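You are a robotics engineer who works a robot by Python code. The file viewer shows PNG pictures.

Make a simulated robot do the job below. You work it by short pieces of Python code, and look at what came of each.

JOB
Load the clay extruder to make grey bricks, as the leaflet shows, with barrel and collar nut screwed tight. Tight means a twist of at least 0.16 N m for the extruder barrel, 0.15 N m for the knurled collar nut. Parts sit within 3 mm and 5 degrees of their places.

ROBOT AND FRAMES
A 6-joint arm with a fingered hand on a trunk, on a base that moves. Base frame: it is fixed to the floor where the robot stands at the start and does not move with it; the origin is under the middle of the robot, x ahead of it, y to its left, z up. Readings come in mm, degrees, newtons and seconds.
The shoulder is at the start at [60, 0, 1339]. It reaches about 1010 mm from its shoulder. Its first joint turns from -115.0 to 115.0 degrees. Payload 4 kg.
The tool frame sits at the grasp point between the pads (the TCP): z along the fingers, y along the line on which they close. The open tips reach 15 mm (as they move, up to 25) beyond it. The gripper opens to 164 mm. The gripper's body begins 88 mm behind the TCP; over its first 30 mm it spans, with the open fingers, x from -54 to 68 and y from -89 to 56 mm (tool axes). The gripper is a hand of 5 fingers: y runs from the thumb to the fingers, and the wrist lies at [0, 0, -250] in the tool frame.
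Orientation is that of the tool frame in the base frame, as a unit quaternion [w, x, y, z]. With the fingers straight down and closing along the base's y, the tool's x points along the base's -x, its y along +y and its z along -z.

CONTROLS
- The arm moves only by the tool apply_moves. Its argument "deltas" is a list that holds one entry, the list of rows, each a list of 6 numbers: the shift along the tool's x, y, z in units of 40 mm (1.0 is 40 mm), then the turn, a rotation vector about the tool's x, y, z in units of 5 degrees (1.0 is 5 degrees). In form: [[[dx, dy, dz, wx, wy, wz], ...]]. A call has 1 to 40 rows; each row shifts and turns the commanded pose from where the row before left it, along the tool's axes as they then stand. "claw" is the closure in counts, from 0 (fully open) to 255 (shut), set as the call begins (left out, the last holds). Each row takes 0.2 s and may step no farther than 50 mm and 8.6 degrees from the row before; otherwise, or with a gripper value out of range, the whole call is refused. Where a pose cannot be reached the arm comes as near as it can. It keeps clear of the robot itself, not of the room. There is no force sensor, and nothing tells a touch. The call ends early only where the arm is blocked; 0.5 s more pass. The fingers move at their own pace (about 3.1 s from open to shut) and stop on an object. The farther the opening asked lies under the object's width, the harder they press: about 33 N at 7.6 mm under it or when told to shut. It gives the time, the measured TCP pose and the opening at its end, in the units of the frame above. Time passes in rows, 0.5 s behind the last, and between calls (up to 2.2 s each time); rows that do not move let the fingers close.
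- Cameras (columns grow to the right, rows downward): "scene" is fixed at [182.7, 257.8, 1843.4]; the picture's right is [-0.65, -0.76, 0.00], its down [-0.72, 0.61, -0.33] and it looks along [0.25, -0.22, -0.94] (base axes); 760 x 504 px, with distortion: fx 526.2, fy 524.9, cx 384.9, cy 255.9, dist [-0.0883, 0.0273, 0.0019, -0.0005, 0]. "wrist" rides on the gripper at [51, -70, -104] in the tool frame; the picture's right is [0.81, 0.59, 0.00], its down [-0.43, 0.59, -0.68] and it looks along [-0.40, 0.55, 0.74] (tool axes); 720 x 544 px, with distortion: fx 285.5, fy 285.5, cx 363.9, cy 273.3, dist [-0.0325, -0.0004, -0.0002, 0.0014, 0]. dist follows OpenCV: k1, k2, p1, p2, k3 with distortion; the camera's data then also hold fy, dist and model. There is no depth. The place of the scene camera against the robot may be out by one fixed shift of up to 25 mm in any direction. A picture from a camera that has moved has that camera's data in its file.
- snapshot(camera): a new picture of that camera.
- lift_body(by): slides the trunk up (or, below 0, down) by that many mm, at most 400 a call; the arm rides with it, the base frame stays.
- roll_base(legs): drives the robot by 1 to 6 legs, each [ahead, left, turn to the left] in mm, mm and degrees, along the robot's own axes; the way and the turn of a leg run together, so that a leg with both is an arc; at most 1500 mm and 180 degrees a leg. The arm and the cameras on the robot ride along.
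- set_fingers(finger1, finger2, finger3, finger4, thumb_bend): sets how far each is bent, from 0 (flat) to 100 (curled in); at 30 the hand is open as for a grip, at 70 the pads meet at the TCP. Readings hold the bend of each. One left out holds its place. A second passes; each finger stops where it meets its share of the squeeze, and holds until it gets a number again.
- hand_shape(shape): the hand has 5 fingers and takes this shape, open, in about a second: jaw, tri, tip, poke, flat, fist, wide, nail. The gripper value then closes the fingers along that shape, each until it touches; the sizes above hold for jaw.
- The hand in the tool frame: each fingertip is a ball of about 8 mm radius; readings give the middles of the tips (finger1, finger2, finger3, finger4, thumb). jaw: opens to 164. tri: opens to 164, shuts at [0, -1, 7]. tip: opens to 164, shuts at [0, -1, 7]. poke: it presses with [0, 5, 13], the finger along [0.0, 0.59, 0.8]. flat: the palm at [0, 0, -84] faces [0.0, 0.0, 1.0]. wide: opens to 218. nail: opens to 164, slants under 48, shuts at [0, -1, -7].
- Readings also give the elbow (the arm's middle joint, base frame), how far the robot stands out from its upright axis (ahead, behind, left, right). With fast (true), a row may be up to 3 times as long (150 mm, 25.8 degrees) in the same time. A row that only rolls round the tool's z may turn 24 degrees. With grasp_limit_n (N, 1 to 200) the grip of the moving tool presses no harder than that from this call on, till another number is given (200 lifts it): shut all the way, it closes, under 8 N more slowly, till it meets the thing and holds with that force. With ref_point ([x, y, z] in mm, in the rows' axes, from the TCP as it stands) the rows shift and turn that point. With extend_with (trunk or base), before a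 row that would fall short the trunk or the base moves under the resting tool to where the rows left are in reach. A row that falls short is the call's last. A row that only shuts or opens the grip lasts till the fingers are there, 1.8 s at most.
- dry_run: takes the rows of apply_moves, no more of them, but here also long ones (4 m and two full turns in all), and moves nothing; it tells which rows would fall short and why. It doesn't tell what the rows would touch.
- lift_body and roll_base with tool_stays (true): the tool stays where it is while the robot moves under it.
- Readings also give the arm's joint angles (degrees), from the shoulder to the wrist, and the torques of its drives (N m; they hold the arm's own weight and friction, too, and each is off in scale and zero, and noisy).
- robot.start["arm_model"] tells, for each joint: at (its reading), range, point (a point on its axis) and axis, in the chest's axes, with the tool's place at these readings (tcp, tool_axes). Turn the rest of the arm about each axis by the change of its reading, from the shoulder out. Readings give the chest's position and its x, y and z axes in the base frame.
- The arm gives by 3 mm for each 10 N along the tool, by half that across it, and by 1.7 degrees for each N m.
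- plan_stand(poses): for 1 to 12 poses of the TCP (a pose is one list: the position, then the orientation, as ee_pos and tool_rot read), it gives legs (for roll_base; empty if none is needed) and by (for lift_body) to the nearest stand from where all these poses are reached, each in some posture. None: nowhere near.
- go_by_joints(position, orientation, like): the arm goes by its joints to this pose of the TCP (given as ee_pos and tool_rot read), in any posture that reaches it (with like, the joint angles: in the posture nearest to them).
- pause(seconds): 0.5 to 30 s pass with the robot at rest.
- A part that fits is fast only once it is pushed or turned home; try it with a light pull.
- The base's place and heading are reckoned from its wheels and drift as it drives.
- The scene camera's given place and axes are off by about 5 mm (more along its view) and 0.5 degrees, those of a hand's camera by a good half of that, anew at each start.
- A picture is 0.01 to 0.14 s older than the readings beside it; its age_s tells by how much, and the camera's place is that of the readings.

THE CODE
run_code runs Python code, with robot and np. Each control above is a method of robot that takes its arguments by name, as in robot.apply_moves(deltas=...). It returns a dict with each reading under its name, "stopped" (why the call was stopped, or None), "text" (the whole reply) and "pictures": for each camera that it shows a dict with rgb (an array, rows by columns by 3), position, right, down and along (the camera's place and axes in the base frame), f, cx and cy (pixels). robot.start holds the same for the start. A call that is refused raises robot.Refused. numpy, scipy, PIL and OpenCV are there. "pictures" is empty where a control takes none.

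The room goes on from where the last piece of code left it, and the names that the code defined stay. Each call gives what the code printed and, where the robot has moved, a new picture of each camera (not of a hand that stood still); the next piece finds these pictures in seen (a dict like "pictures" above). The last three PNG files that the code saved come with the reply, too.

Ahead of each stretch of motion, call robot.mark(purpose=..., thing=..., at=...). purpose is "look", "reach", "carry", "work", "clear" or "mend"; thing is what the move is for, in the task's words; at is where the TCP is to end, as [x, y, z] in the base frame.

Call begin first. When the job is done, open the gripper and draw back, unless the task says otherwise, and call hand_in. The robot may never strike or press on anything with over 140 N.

Request:
begin()

```text
The code runs in /workdir/runs/start0.
time_s: 0.0
ee_pos: [346.6, -345.8, 1140.1]
tool_rot: [0.0, 0.0, 1.0, 0.0]
finger_gap: 163.7
shape: jaw
bend: [30.0, 30.0, 30.0, 30.0, 30.0]
fingertips: [[84.6, -27.6, 6.6], [51.9, 73.0, 6.3], [-53.0, 73.2, 6.7], [-85.1, -27.6, 7.8], [-0.1, -90.3, 6.7]]
joint angles: [50.4, 18.1, 0.0, 119.5, 0.0, 42.4, -140.4]
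joint torques: [-0.61, -16.43, 0.24, -7.27, -0.14, 0.04, 0.09]
elbow: [152.9, -113.3, 1661.7]
trunk travel left (down, up): [-867.0, 123.0]
robot x, y, heading: [2.0, 1.9, -0.0]
stands out: [443.0, 308.0, 308.0, 444.0]
chest position: [1.4, -0.1, 1338.9]
chest axes: [[1.0, 0.0, -0.0007], [0.0, 1.0, 0.0004], [0.0007, -0.0004, 1.0]]
at 0 s; pictures: scene, wrist
```

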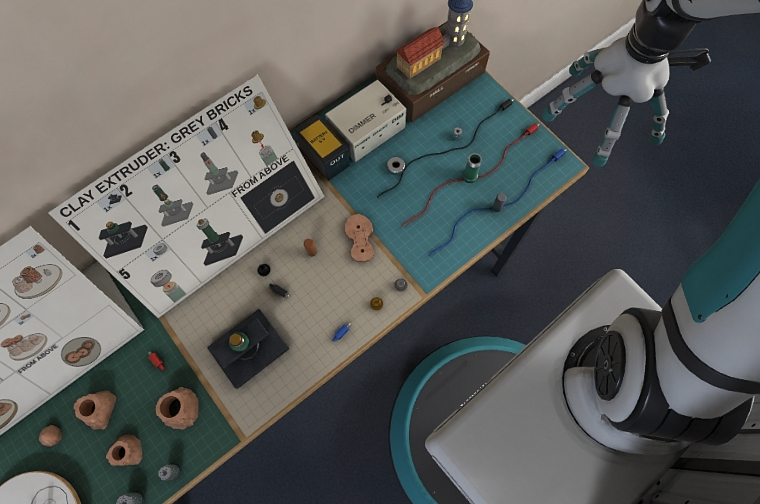

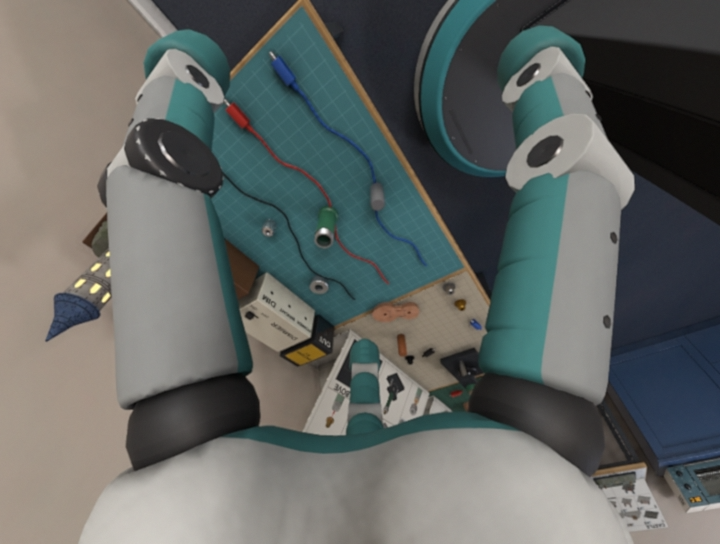

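```python
import cv2, json
from PIL import Image
print({k:(v if k not in('pictures',) else None) for k,v in robot.start.items()})
p=robot.start['pictures']
for c in p: print(c,{k:v for k,v in p[c].items() if k!='rgb'})
def crop(img,box,s,name):
    x0,y0,x1,y1=box
    im=cv2.resize(np.ascontiguousarray(img[y0:y1,x0:x1]),None,fx=s,fy=s,interpolation=cv2.INTER_CUBIC)
    Image.fromarray(im).save(name)
S=p['scene']['rgb']
crop(S,(40,60,340,330),4,'a.png')
crop(S,(190,200,430,400),5,'b.png')
crop(S,(360,90,600,290),5,'c.png')
```

```text
{'stopped': None, 'text': 'time_s: 0.0\nee_pos: [346.6, -345.8, 1140.1]\ntool_rot: [0.0, 0.0, 1.0, 0.0]\nfinger_gap: 163.7\nshape: jaw\nbend: [30.0, 30.0, 30.0, 30.0, 30.0]\nfingertips: [[84.6, -27.6, 6.6], [51.9, 73.0, 6.3], [-53.0, 73.2, 6.7], [-85.1, -27.6, 7.8], [-0.1, -90.3, 6.7]]\njoint angles: [50.4, 18.1, 0.0, 119.5, 0.0, 42.4, -140.4]\njoint torques: [-0.61, -16.43, 0.24, -7.27, -0.14, 0.04, 0.09]\nelbow: [152.9, -113.3, 1661.7]\ntrunk travel left (down, up): [-867.0, 123.0]\nrobot x, y, heading: [2.0, 1.9, -0.0]\nstands out: [443.0, 308.0, 308.0, 444.0]\nchest position: [1.4, -0.1, 1338.9]\nchest axes: [[1.0, 0.0, -0.0007], [0.0, 1.0, 0.0004], [0.0007, -0.0004, 1.0]]', 'time_s': 0.0, 'ee_pos': [346.6, -345.8, 1140.1], 'tool_rot': [0.0, 0.0, 1.0, 0.0], 'finger_gap': 163.7, 'shape': 'jaw', 'bend': [30.0, 30.0, 30.0, 30.0, 30.0], 'fingertips': [[84.6, -27.6, 6.6], [51.9, 73.0, 6.3], [-53.0, 73.2, 6.7], [-85.1, -27.6, 7.8], [-0.1, -90.3, 6.7]], 'joint angles': [50.4, 18.1, 0.0, 119.5, 0.0, 42.4, -140.4], 'joint torques': [-0.61, -16.43, 0.24, -7.27, -0.14, 0.04, 0.09], 'elbow': [152.9, -113.3, 1661.7], 'trunk travel left (down, up)': [-867.0, 123.0], 'robot x, y, heading': [2.0, 1.9, -0.0], 'stands out': [443.0, 308.0, 308.0, 444.0],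 'chest position': [1.4, -0.1, 1338.9], 'chest axes': [[1.0, 0.0, -0.0007], [0.0, 1.0, 0.0004], [0.0007, -0.0004, 1.0]], 'pictures': None, 'arm_model': {'at': [50.36, 18.12, 0.0, 119.45, -0.01, 42.43, -140.35], 'range': [[-112.0, 112.0], [-18.0, 155.0], [0.0, 0.0], [2.0, 147.0], [-164.0, 164.0], [-81.0, 81.0], [-172.0, 172.0]], 'point': [[59.2, 0.5, -99.6], [59.1, 0.5, 0.4], [80.0, -24.8, 101.0], [152.5, -112.4, 323.6], [226.6, -201.7, 254.5], [345.0, -344.6, 51.7], [345.0, -344.7, -18.3]], 'axis': [[0.0007, -0.0004, -1.0], [0.7701, 0.6379, 0.0003], [0.0, 0.0, 0.0], [0.7701, 0.6379, 0.0003], [0.4309, -0.5198, -0.7377], [0.77, 0.638, 0.0002], [0.0006, -0.0004, -1.0]], 'slides': [False, False, False, False, False, False, False], 'tcp': [345.1, -344.7, -198.3], 'tool_axes': [[-1.0, 0.0001, -0.0006], [0.0001, 1.0, -0.0004], [0.0006, -0.0004, -1.0]]}}
scene {'position': array([ 182.7,  257.8, 1843.4]), 'right': array([-0.6504, -0.7596,  0.    ]), 'down': array([-0.7164,  0.6134, -0.3325]), 'along': array([ 0.2526, -0.2163, -0.9431]), 'f': 526.2, 'cx': 384.9, 'cy': 255.9, 'fy': 524.9, 'dist': array([-0.0883,  0.0273,  0.0019, -0.0005,  0.    ]), 'model': 'radial', 'age_s': 0.055}
wrist {'position': array([ 295.6, -417.1, 1243.7]), 'right': array([-0.8092,  0.5876,  0.0018]), 'down': array([0.433 , 0.5941, 0.6778]), 'along': array([ 0.3972,  0.5492, -0.7352]), 'f': 285.5, 'cx': 363.9, 'cy': 273.3, 'fy': 285.5, 'dist': array([-0.0325, -0.0004, -0.0002,  0.0014,  0.    ]), 'model': 'radial', 'age_s': 0.048}
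at 0 s; pictures: a.png, b.png, c.png
```

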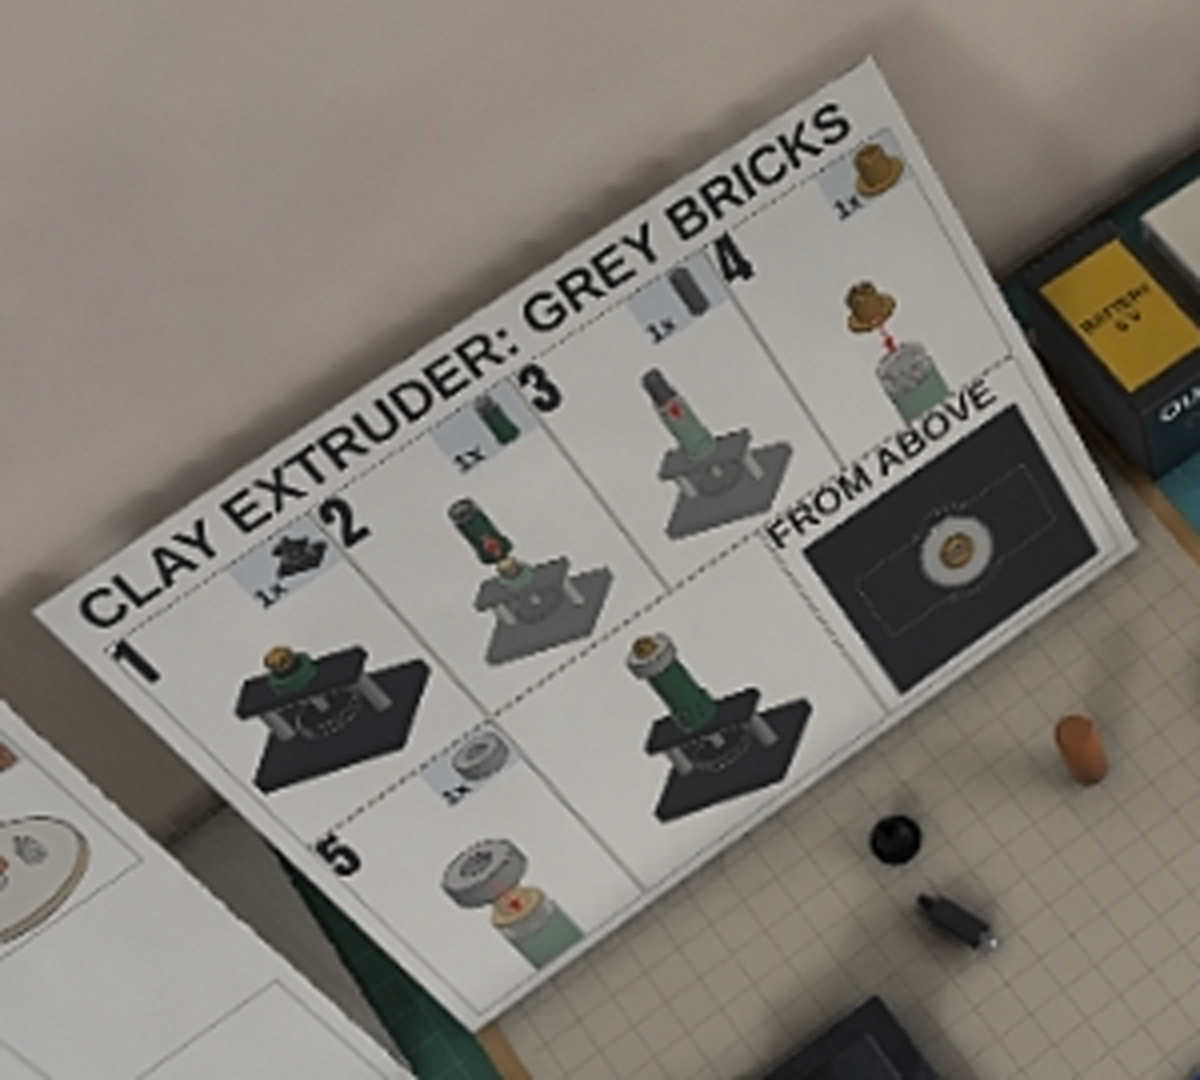

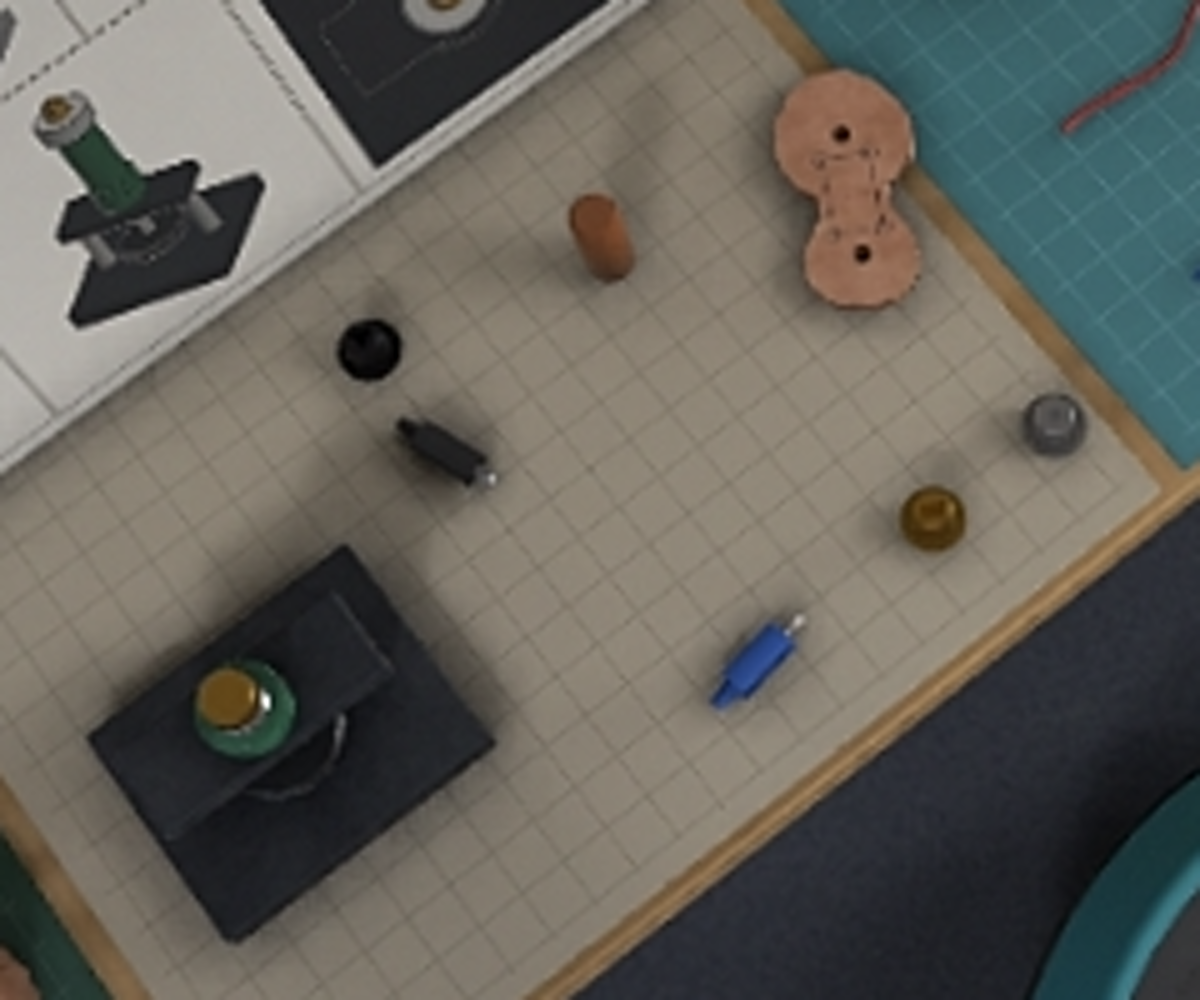

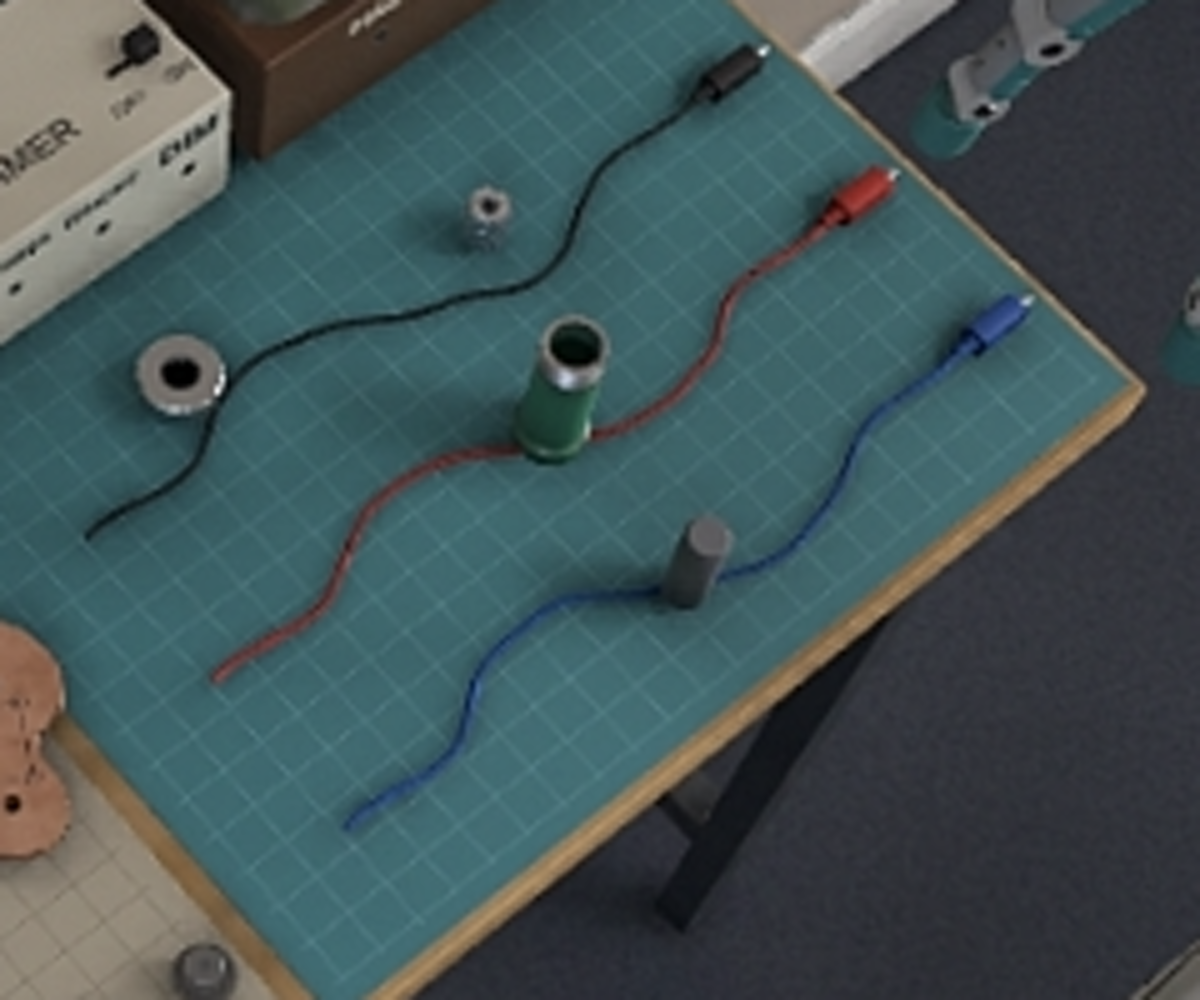

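```python
def snap(cam,n=1):
    acc=None
    for i in range(n):
        r=robot.snapshot(camera=cam); P=r['pictures'][cam]
        acc=P['rgb'].astype(np.float32) if acc is None else acc+P['rgb']
    P=dict(P); P['rgb']=np.clip(acc/n,0,255).astype(np.uint8); P['f32']=acc/n
    return P
S0=snap('scene',8); W0=snap('wrist',6)
def Kof(P): return np.array([[P['f'],0,P['cx']],[0,P.get('fy',P['f']),P['cy']],[0,0,1.]])
def Rof(P): return np.array([P['right'],P['down'],P['along']])
def ray(P,uv):
    u=cv2.undistortPoints(np.array([[uv]],float),Kof(P),np.array(P['dist'],float))[0,0]
    d=Rof(P).T@np.array([u[0],u[1],1.]); return d/np.linalg.norm(d)
def proj(P,X):
    X=np.atleast_2d(np.array(X,float))
    Xc=(X-P['position'])@Rof(P).T
    return cv2.projectPoints(Xc,np.zeros(3),np.zeros(3),Kof(P),np.array(P['dist'],float))[0][:,0]
def atz(P,uv,z):
    d=ray(P,uv); return P['position']+d*(z-P['position'][2])/d[2]
def tri(*obs):
    A=np.zeros((3,3));b=np.zeros(3)
    for P,uv in obs:
        d=ray(P,uv);M=np.eye(3)-np.outer(d,d);A+=M;b+=M@P['position']
    X=np.linalg.solve(A,b)
    return X,[np.round(proj(P,X)[0]-uv,1) for P,uv in obs]
src=np.float32([[48.5,212],[257.5,74],[324.5,196],[159,317.5]])
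H=cv2.getPerspectiveTransform(src,np.float32([[0,0],[1500,0],[1500,1000],[0,1000]]))
Image.fromarray(cv2.warpPerspective(S0['rgb'],H,(1500,1000),flags=cv2.INTER_LANCZOS4)).save('a.png')
crop(W0['rgb'],(220,140,500,420),4,'b.png')
```

```text
at 0 s; pictures: a.png, b.png
```

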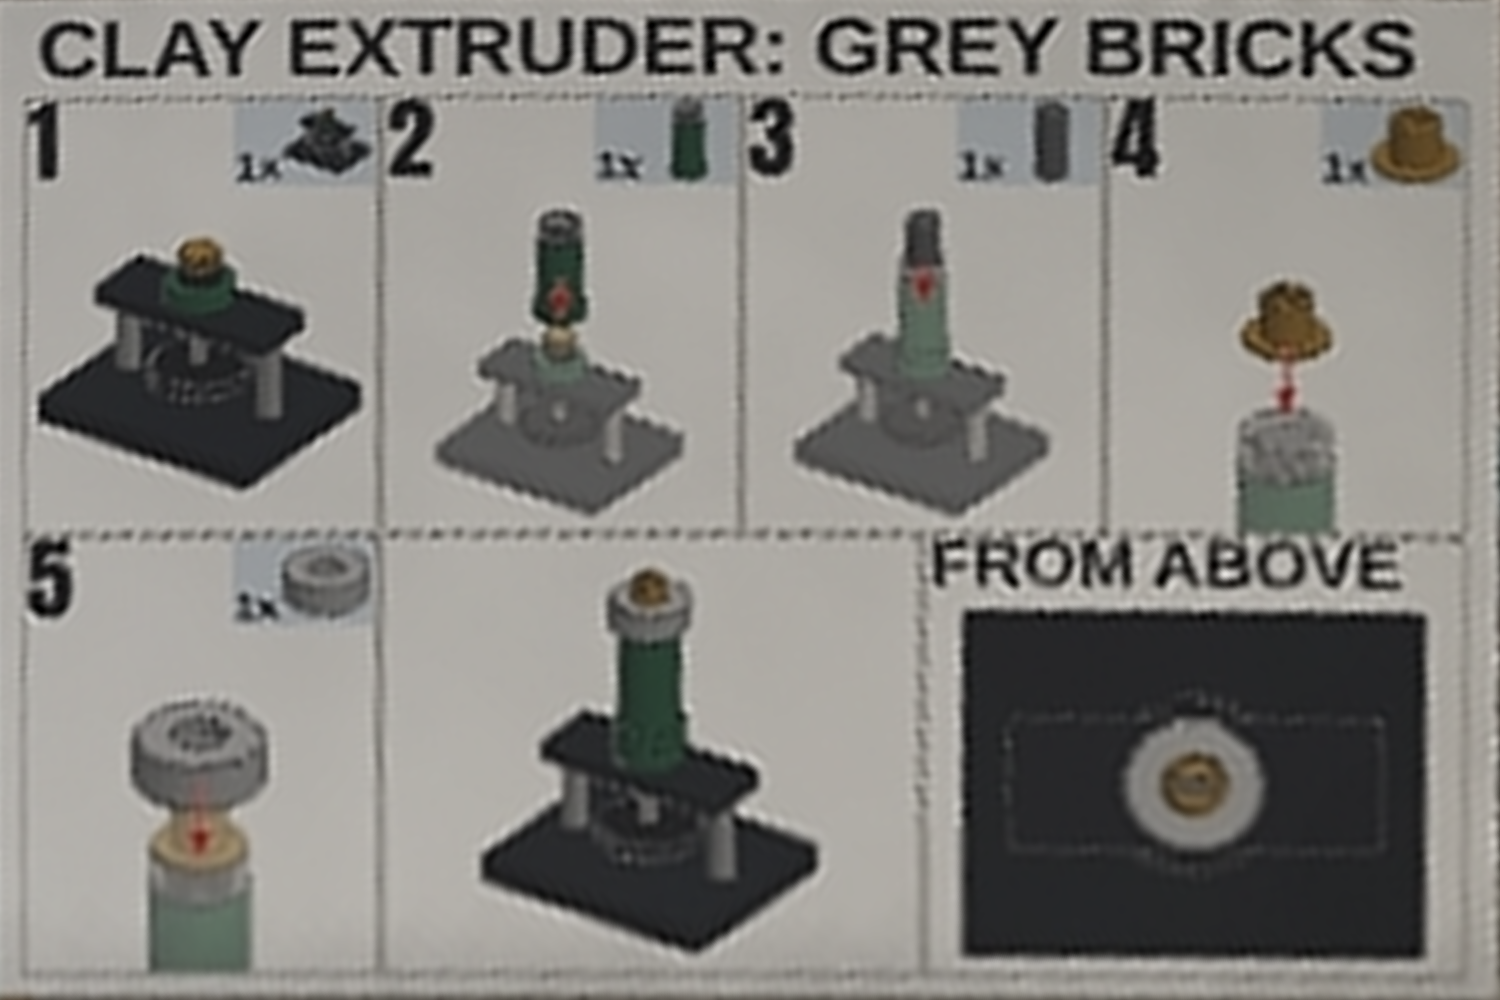

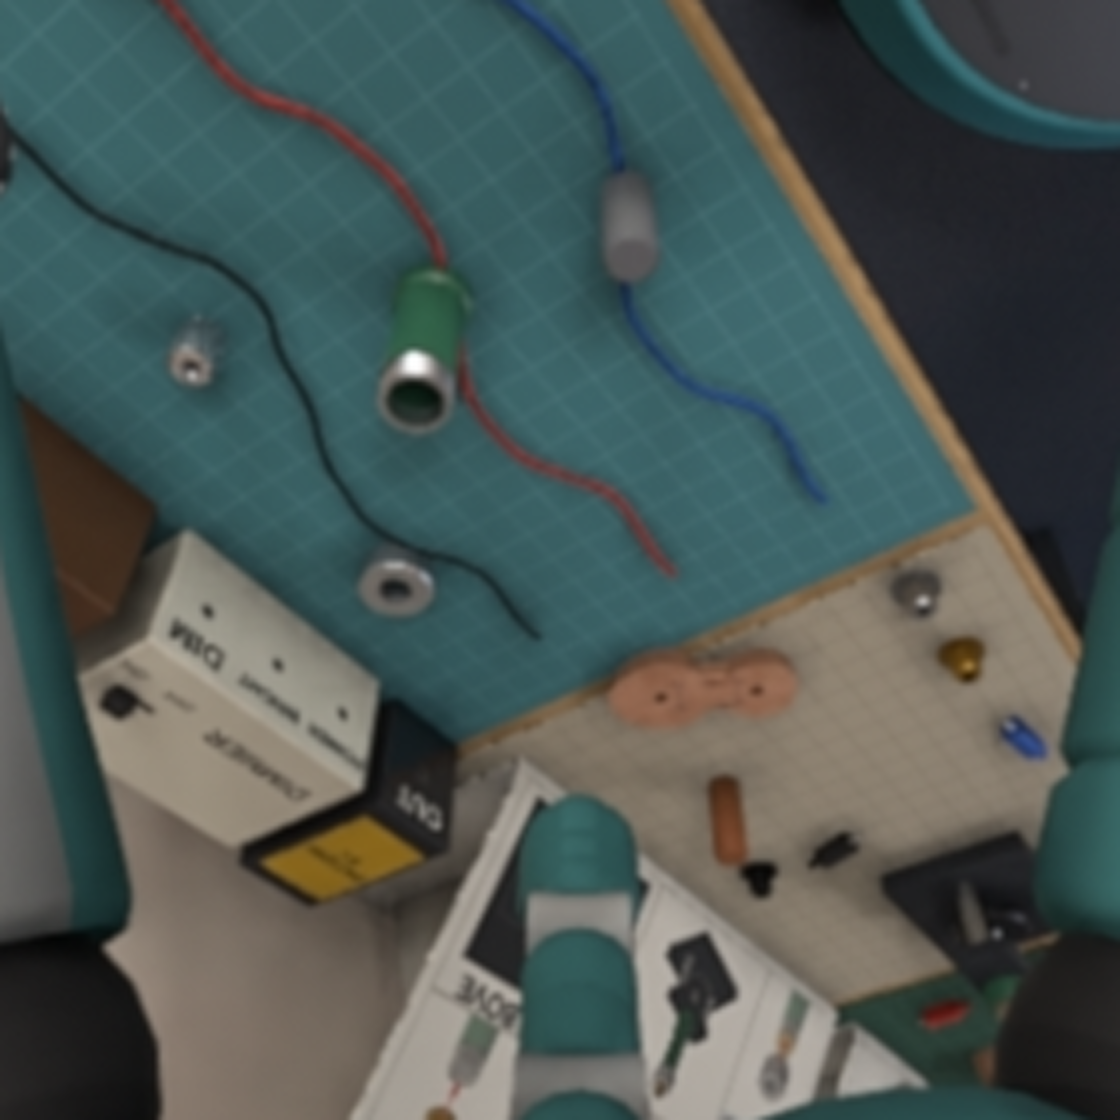

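```python
def sc(x,y): return (360+(x+.5)/5-.5,90+(y+.5)/5-.5)
def sb(x,y): return (190+(x+.5)/5-.5,200+(y+.5)/5-.5)
def wb(x,y): return (220+(x+.5)/4-.5,140+(y+.5)/4-.5)
pairs={'barrel top':(sc(575,347),wb(415,398)),'clay top':(sc(710,537),wb(632,259)),'nut top':(sc(180,373),wb(395,589)),
'small':(sc(489,205),wb(191,367)),'red end':(sc(216,682),wb(673,575)),'blue end':(sc(347,827),wb(825,500)),'black end':(sc(88,538),wb(539,637)),
'hole1':(sb(842,133),wb(661,696)),'hole2':(sb(862,253),wb(757,690)),'brass top':(sb(933,510),wb(968,670)),'steel top':(sb(1055,418),wb(925,603)),
'corner':(sc(1143,388),(304,-3)),'base c':(sb(345,547),wb(884,882)),'base c2':(sb(494,742),wb(1020,834))}
for k,(a,b) in pairs.items():
    X,e=tri((S0,a),(W0,b)); print(k,X.round(1),e)
def tool_R(q):
    from scipy.spatial.transform import Rotation as Ro
    return Ro.from_quat([q[1],q[2],q[3],q[0]]).as_matrix()
st=robot.start
R=tool_R(st['tool_rot']); tips=np.array(st['ee_pos'])+np.array(st['fingertips'])@R.T
im=cv2.resize(S0['rgb'][0:200,520:720],None,fx=5,fy=5,interpolation=cv2.INTER_CUBIC)
for t in proj(S0,tips):
    print(t); cv2.circle(im,(int((t[0]-520+.5)*5),int((t[1]+.5)*5)),4,(255,0,0),-1)
Image.fromarray(im).save('a.png')
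```

```text
barrel top [ 487.7 -245.   887.9] [array([-1.5, -3.4]), array([ 4.3, -2.6])]
clay top [ 394.1 -235.1  865.8] [array([-2.2, -3.1]), array([ 4.5, -3.1])]
nut top [ 607.6 -133.7  831.4] [array([-1.1, -3.2]), array([ 3.1, -1.8])]
small [ 578.1 -290.5  843.5] [array([-0.9, -3.4]), array([ 4.1, -2.1])]
red end [491.1 -50.6 821.8] [array([-1.9, -3.4]), array([ 3.4, -2.1])]
blue end [405.8 -48.3 819.7] [array([-1.9, -2.5]), array([ 2.9, -1.8])]
black end [576.4 -53.6 822.1] [array([-1.4, -3.2]), array([ 2.9, -1.8])]
hole1 [548.4  22.7 826.9] [array([-1.4, -2.8]), array([ 2.4, -1.5])]
hole2 [501.9  50.9 826.3] [array([-1.6, -2.7]), array([ 2.4, -1.5])]
brass top [397.8 100.8 830.5] [array([-1.7, -2.3]), array([ 2.2, -1.3])]
steel top [395.3  38.6 828.9] [array([-1.7, -2.2]), array([ 2.3, -1.4])]
corner [ 332.  -472.3  800.8] [array([-2.5, -2.3]), array([ 4.7, -5.6])]
base c [538.2 287.8 824.5] [array([-1. , -1.8]), array([ 1.3, -0.8])]
base c2 [438.8 289.8 822.6] [array([-1.5, -2.1]), array([ 1.7, -1. ])]
[649.80621946 127.76470646]
[594.80087431 148.4306726 ]
[546.30854127 105.58049444]
[572.22163806  62.40827486]
[633.88071284  74.80154074]
at 0 s; pictures: a.png
```

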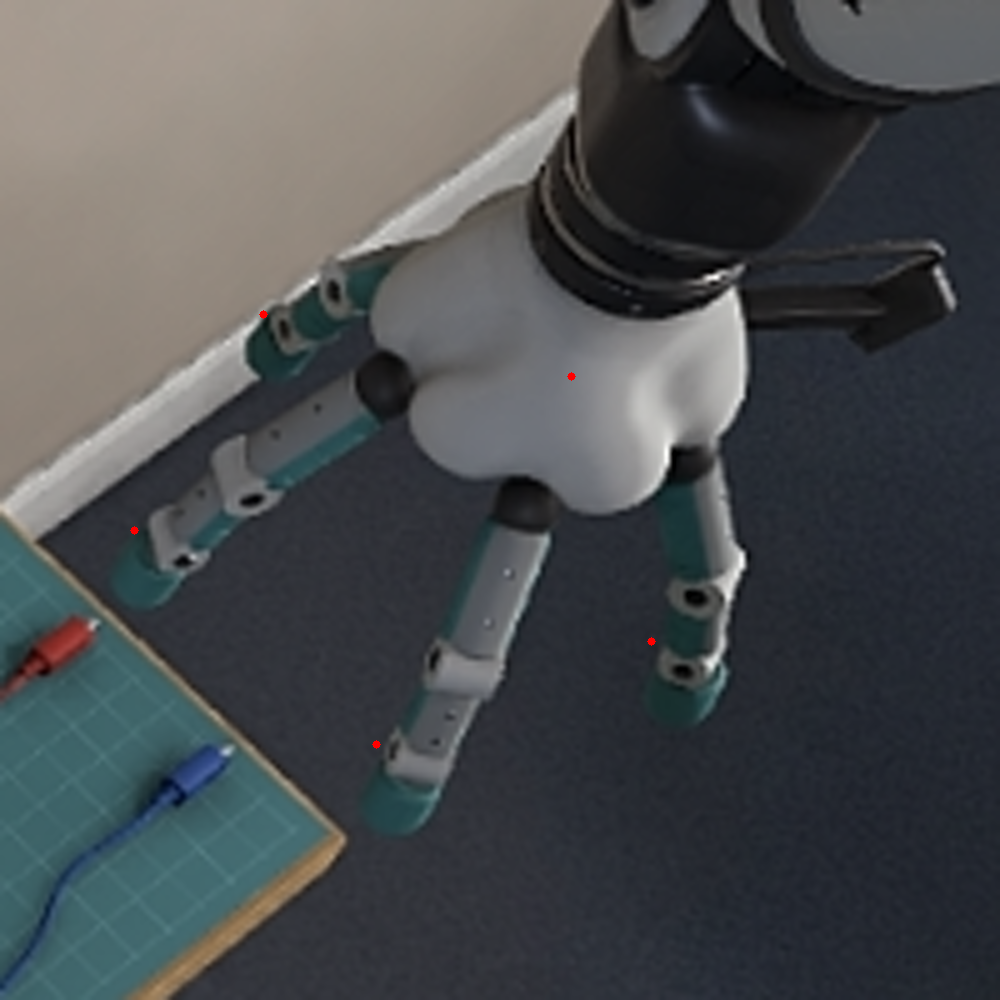

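```python
from scipy.optimize import least_squares
from scipy.spatial.transform import Rotation as Ro
def adj(P,dp,dr,local=False):
    Q=dict(P); Rm=Rof(P)
    Q['position']=np.array(P['position'])+(Rm.T@dp if local else dp)
    Rn=Ro.from_rotvec(np.radians(dr)).as_matrix()@Rm
    u,_,vt=np.linalg.svd(Rn);Rn=u@vt
    Q['right'],Q['down'],Q['along']=Rn; return Q
def st5(x,y): return (520+(x+.5)/5-.5,(y+.5)/5-.5)
tipobs=[(tips[0],st5(683,697)),(tips[1],st5(397,806)),(tips[2],st5(143,580)),(tips[3],st5(275,352))]
keys=[k for k in pairs if k!='corner']
def res(x):
    Sa=adj(S0,x[0:3],x[3:6]); Wa=adj(W0,x[6:9],x[9:12],True)
    r=list(x[0:3]/15)+list(x[3:6]/0.4)+list(x[6:9]/2)+list(x[9:12]/0.25)
    for X,uv in tipobs: r+=list((proj(Sa,X)[0]-uv)/1.0)
    Z={}
    for k in keys:
        X,e=tri((Sa,pairs[k][0]),(Wa,pairs[k][1])); Z[k]=X
        r+=list((proj(Sa,X)[0]-pairs[k][0])/0.4)+list((proj(Wa,X)[0]-pairs[k][1])/0.4)
    r+=[(Z['red end'][2]-Z['blue end'][2])/1,(Z['black end'][2]-Z['blue end'][2])/1,(Z['base c'][2]-Z['base c2'][2])/2]
    res.Z=Z
    return np.array(r)
o=least_squares(res,np.zeros(12),diff_step=None,x_scale=1); print(o.x.round(2),o.cost); print(res(o.x).round(1))
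for k,v in res.Z.items(): print(k,v.round(1))
cal=o.x.copy()
Sa=adj(S0,cal[0:3],cal[3:6]); Wa=adj(W0,cal[6:9],cal[9:12],True)
crop(S0['rgb'],(440,135,520,220),14,'a.png')
crop(S0['rgb'],(200,300,300,395),12,'b.png')
crop(W0['rgb'],(295,175,395,305),10,'c.png')
```

```text
[ 13.17 -21.72 -17.19  -0.28   0.17   0.36  -0.66   0.66   1.58   0.07
   0.15  -0.21] 11.557339043737393
[ 0.9 -1.4 -1.1 -0.7  0.4  0.9 -0.3  0.3  0.8  0.3  0.6 -0.9 -1.1 -0.1
 -0.7 -0.7  0.3 -0.2  0.9  0.9  0.1  0.2 -0.3  0.2  0.   0.1 -0.1  0.1
 -0.1 -0.3  0.3 -0.2  0.1  0.2 -0.3  0.1 -0.8 -1.4  1.4 -0.9  0.2  0.3
 -0.4  0.2 -0.3 -0.7  0.6 -0.4 -0.  -0.   0.  -0.  -0.1 -0.2  0.2 -0.1
  0.2  0.3 -0.3  0.2  0.6  0.8 -0.8  0.5  0.5  0.8 -0.6  0.3 -0.1 -0.2
  0.2 -0.1  0.5 -0.6  0.6]
barrel top [ 492.1 -250.3  898.9]
clay top [ 400.2 -241.3  880.8]
nut top [ 609.3 -141.9  843.3]
small [ 582.  -294.8  852.9]
red end [494.5 -62.2 836.6]
blue end [411.4 -60.8 836. ]
black end [578.  -64.4 835.5]
hole1 [550.3   9.2 840.9]
hole2 [504.8  36.1 841.1]
brass top [403.5  83.2 846.3]
steel top [401.1  23.1 844.9]
base c [539.6 265.5 839.4]
base c2 [443.  266.4 838.1]
at 0 s; pictures: a.png, b.png, c.png
```

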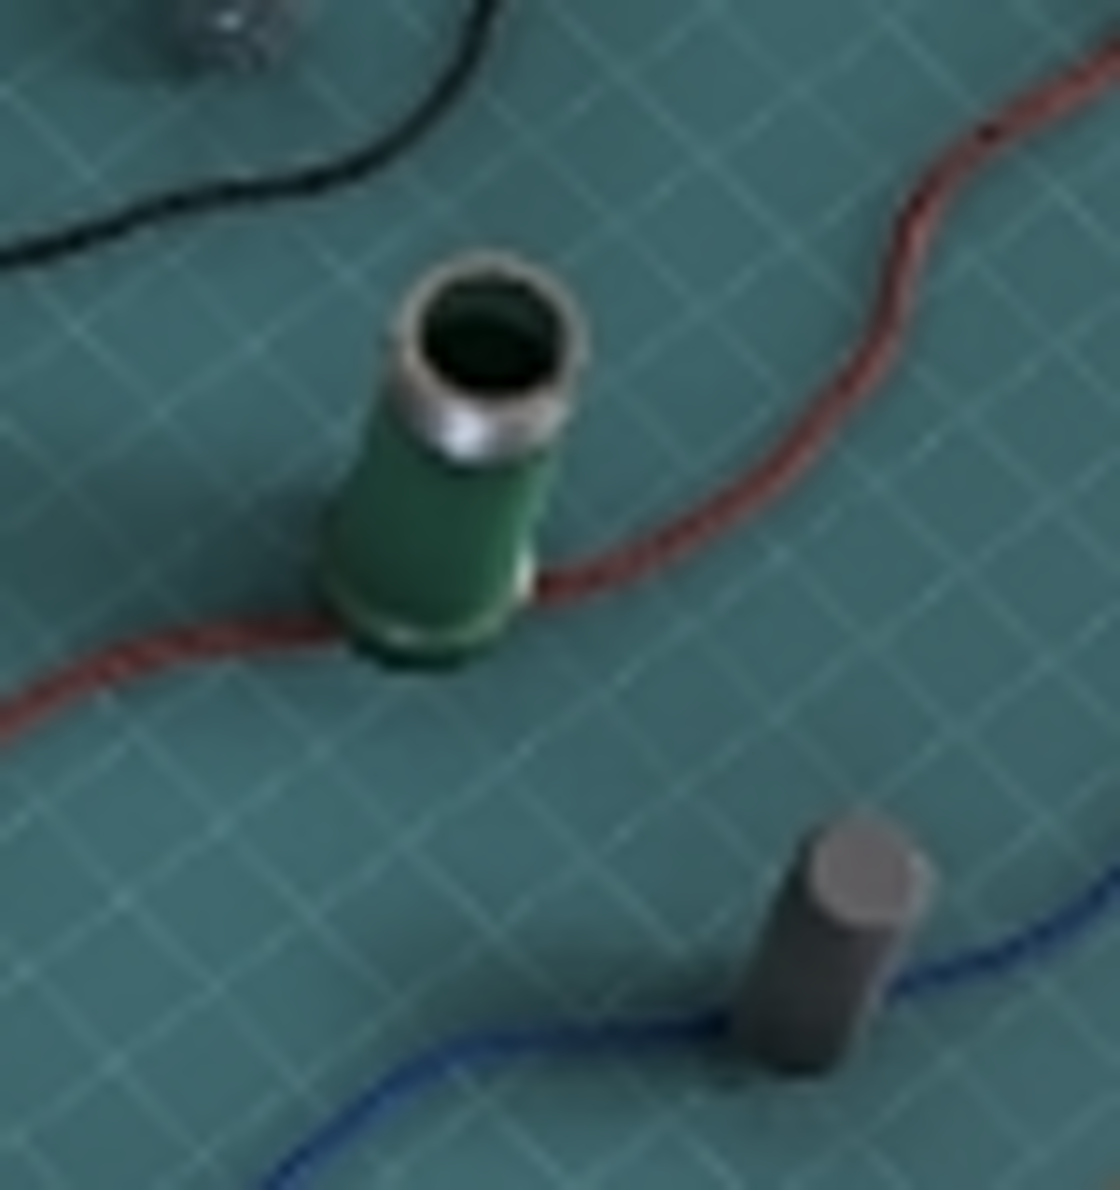

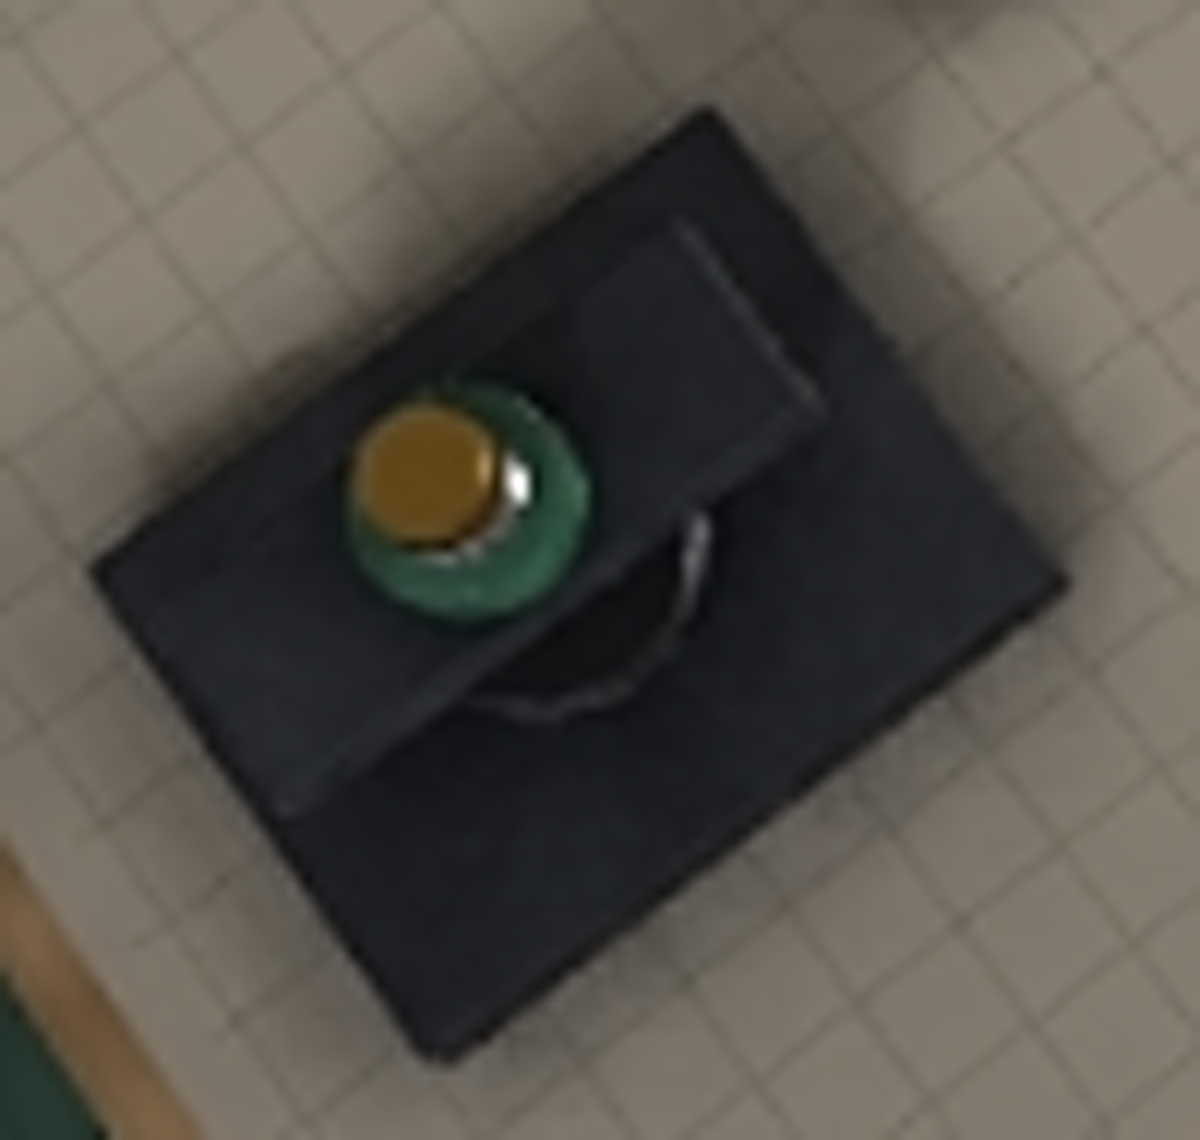

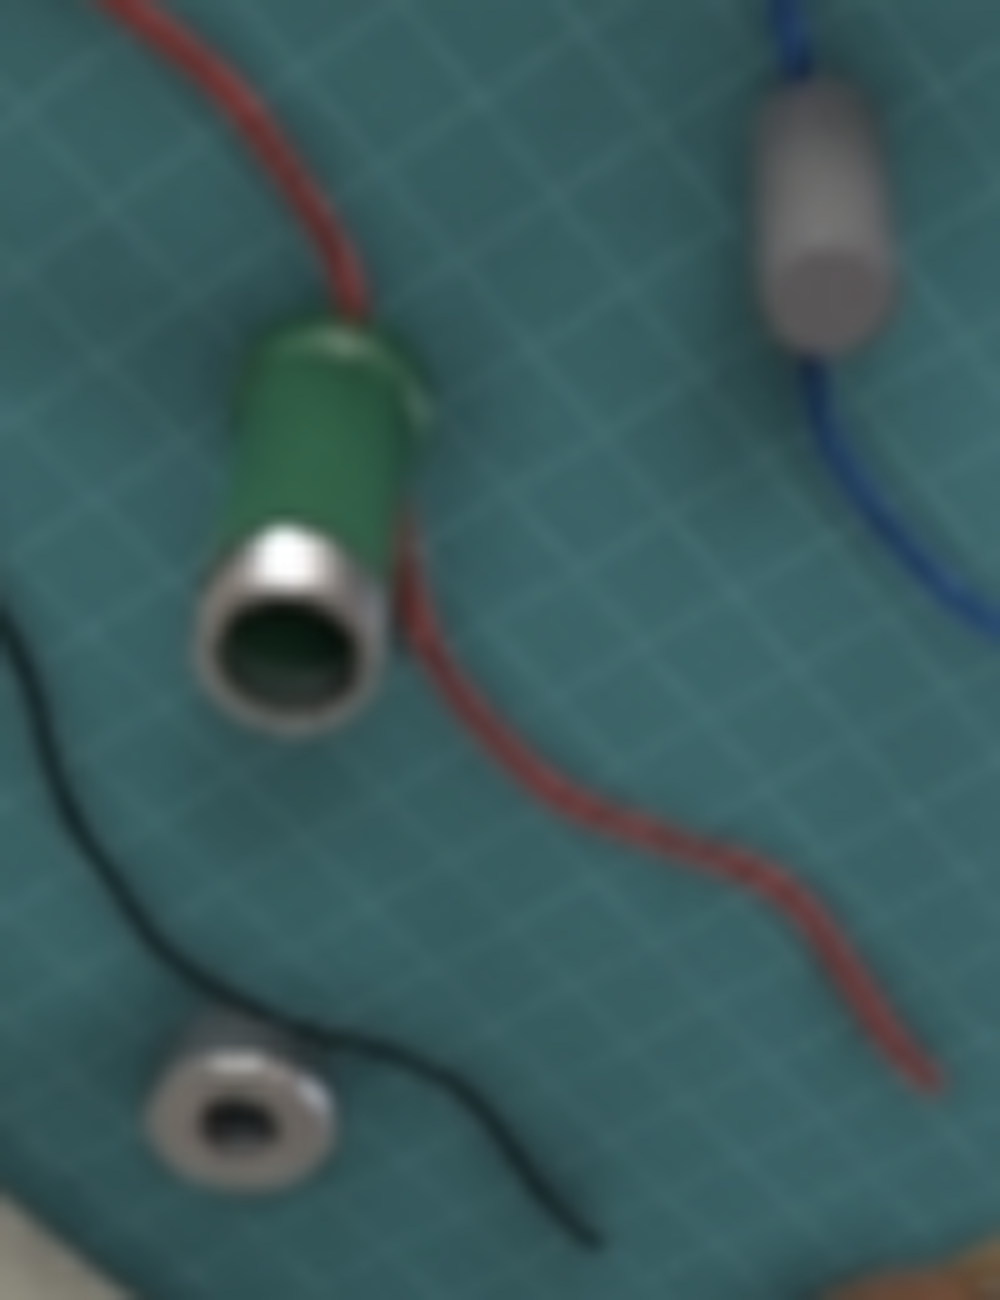

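```python
R0=np.diag([-1.,1,-1])
def Rpsi(psi): return Ro.from_euler('z',psi,degrees=True).as_matrix()@R0
class C: pass
cmd=C(); cmd.p=np.array(st['ee_pos'],float); cmd.psi=0.0; cmd.R=Rpsi(0)
LOG=[]
def rows_for(poses):
    p,R=cmd.p.copy(),cmd.R.copy(); rows=[]
    for q,Rq in poses:
        d=R.T@(q-p)/40; w=np.degrees(Ro.from_matrix(R.T@Rq).as_rotvec())/5
        rows.append([float(v) for v in np.r_[d,w]]); p,R=q,Rq
    return rows
def psi_of(R): return np.degrees(np.arctan2(-R[0,1],R[1,1]))
def show(r):
    R=tool_R(r['tool_rot'])
    print('t',r['time_s'],'pos',r['ee_pos'],'err',(np.array(r['ee_pos'])-cmd.p).round(1),'psi %.1f'%psi_of(R),'rot err',np.degrees(Ro.from_matrix(R@cmd.R.T).as_rotvec()).round(2),'gap',r['finger_gap'],'stopped',r['stopped'])
    print('  q',r['joint angles'],'tau',r['joint torques'])
    print('  tips',r['fingertips'],'bend',r['bend'])
def run(pts,**kw):
    # pts: list of (x,y,z,psi)
    poses=[(np.array(a[:3],float),Rpsi(a[3])) for a in pts]
    r=robot.apply_moves(deltas=[rows_for(poses)],**kw)
    cmd.p,cmd.R,cmd.psi=poses[-1][0],poses[-1][1],pts[-1][3]
    LOG.append({k:v for k,v in r.items() if k!='pictures'}); show(r); return r
def path(way,v=40,w=8,n=None,rnd=0.0):
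    # eased polyline with rounded corners through way (x,y,z,psi)
    W=np.array([np.r_[cmd.p,cmd.psi]]+[list(a) for a in way],float)
    L=np.maximum(np.linalg.norm(np.diff(W[:,:3],axis=0),axis=1)/v,np.abs(np.diff(W[:,3]))/w)+1e-6
    s=np.r_[0,np.cumsum(L)]; T=s[-1]
    def at(u): return np.array([np.interp(u,s,W[:,k]) for k in range(4)])
    if n is None: n=int(np.ceil(T))+2
    sp=np.ones(n)
    if n>=4: sp[0]=sp[-1]=0.35; sp[1]=sp[-2]=0.75
    u=np.cumsum(sp)/sp.sum()*T
    out=[]
    for a in u:
        h=min(rnd,a,T-a)
        out.append(np.mean([at(a+b) for b in np.linspace(-h,h,9)],axis=0))
    return out
def wsnap(n=3):
    r=robot.snapshot(camera='wrist'); P=snap('wrist',n)
    P['cmd']=(cmd.p.copy(),cmd.R.copy()); P['rd']={k:v for k,v in r.items() if k not in('pictures','text')}
    return P
for nm,uv in dict(l1=(159,317.5),l2=(324.5,196)).items(): print(nm,atz(Sa,uv,832).round())
for nm,uv in dict(dim1=(358,160),dim2=(405,130),batt=(329,178)).items(): print(nm,atz(Sa,uv,832).round())
robot.mark(purpose='reach',thing='extruder barrel',at=[492,-250,965])
r=run(path([(492,-250,1010,20),(492,-250,965,20)],rnd=1.5),claw=140)
W1=wsnap(4); print(W1['rd'])
```

```text
l1 [656. 427. 832.]
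l2 [652.  17. 832.]
dim1 [674. -91. 832.]
dim2 [ 666. -218.  832.]
batt [680. -16. 832.]
t 2.9 pos [491.7, -249.2, 966.4] err [-0.3  0.8  1.4] psi 19.8 rot err [ 0.11  0.02 -0.19] gap 74.1 stopped None
  q [30.1, 45.3, 0.0, 107.5, 0.3, 27.2, -140.2] tau [-0.38, -22.22, 0.13, -5.14, -0.12, 0.12, 0.08]
  tips [[42.6, -13.7, 5.4], [26.5, 36.6, 6.6], [-26.5, 36.8, 6.7], [-41.9, -12.6, 5.9], [0.1, -44.8, 6.6]] bend [52.0, 52.0, 52.0, 52.0, 52.0]
{'stopped': None, 'taken': ''}
at 3 s; pictures: scene, wrist
```

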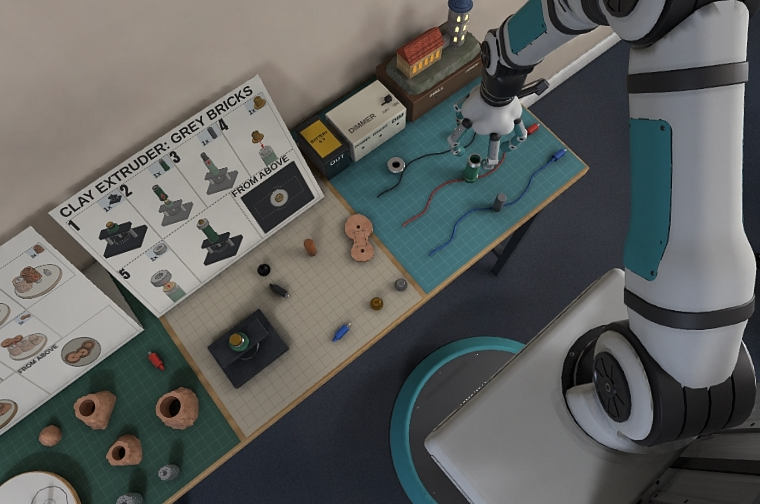

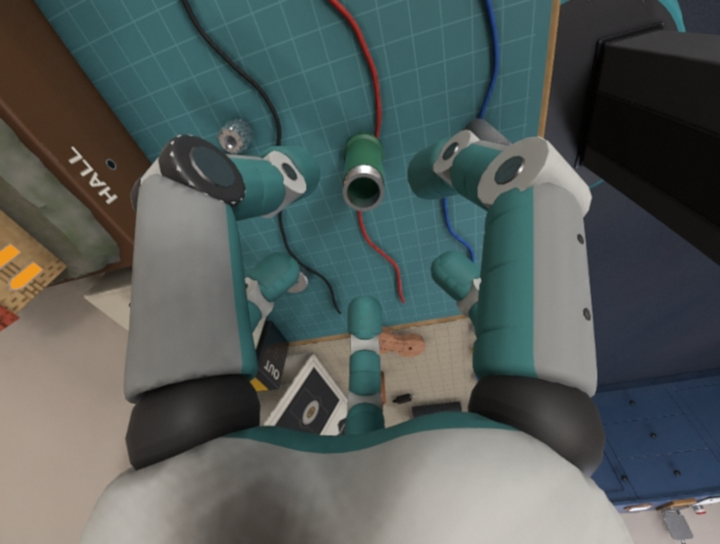

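```python
S1=snap('scene',4)
def ortho(P,z,xr,yr,s=2.0,key='rgb'):
    xs=np.arange(xr[1],xr[0],-1/s); ys=np.arange(yr[1],yr[0],-1/s)
    X,Y=np.meshgrid(xs,ys,indexing='ij')
    uv=fproj(P,np.c_[X.ravel(),Y.ravel(),np.full(X.size,z)]).astype(np.float32).reshape(X.shape+(2,))
    return cv2.remap(P[key],uv[...,0],uv[...,1],cv2.INTER_CUBIC)
def fproj(P,X):
    Xc=(np.atleast_2d(X)-P['position'])@Rof(P).T
    x=Xc[:,0]/Xc[:,2];y=Xc[:,1]/Xc[:,2];k1,k2,p1,p2,k3=P['dist'];r2=x*x+y*y
    f=1+k1*r2+k2*r2*r2
    return np.c_[P['f']*(x*f+2*p1*x*y+p2*(r2+2*x*x))+P['cx'],P['fy']*(y*f+p1*(r2+2*y*y)+2*p2*x*y)+P['cy']]
ims=[ortho(P,832,(340,680),(-480,0),1.6) for P in (Sa,Wa,adj(W1,cal[6:9],cal[9:12],True))]
Image.fromarray(np.vstack(ims)).save('a.png')
print(W1['position'],Rof(W1))
crop(W1['rgb'],(300,110,430,230),9,'b.png')
```

```text
[ 467.5 -334.  1070.2] [[-0.9604  0.2785  0.0016]
 [ 0.2057  0.7052  0.6785]
 [ 0.1878  0.652  -0.7346]]
at 3 s; pictures: a.png, b.png
```

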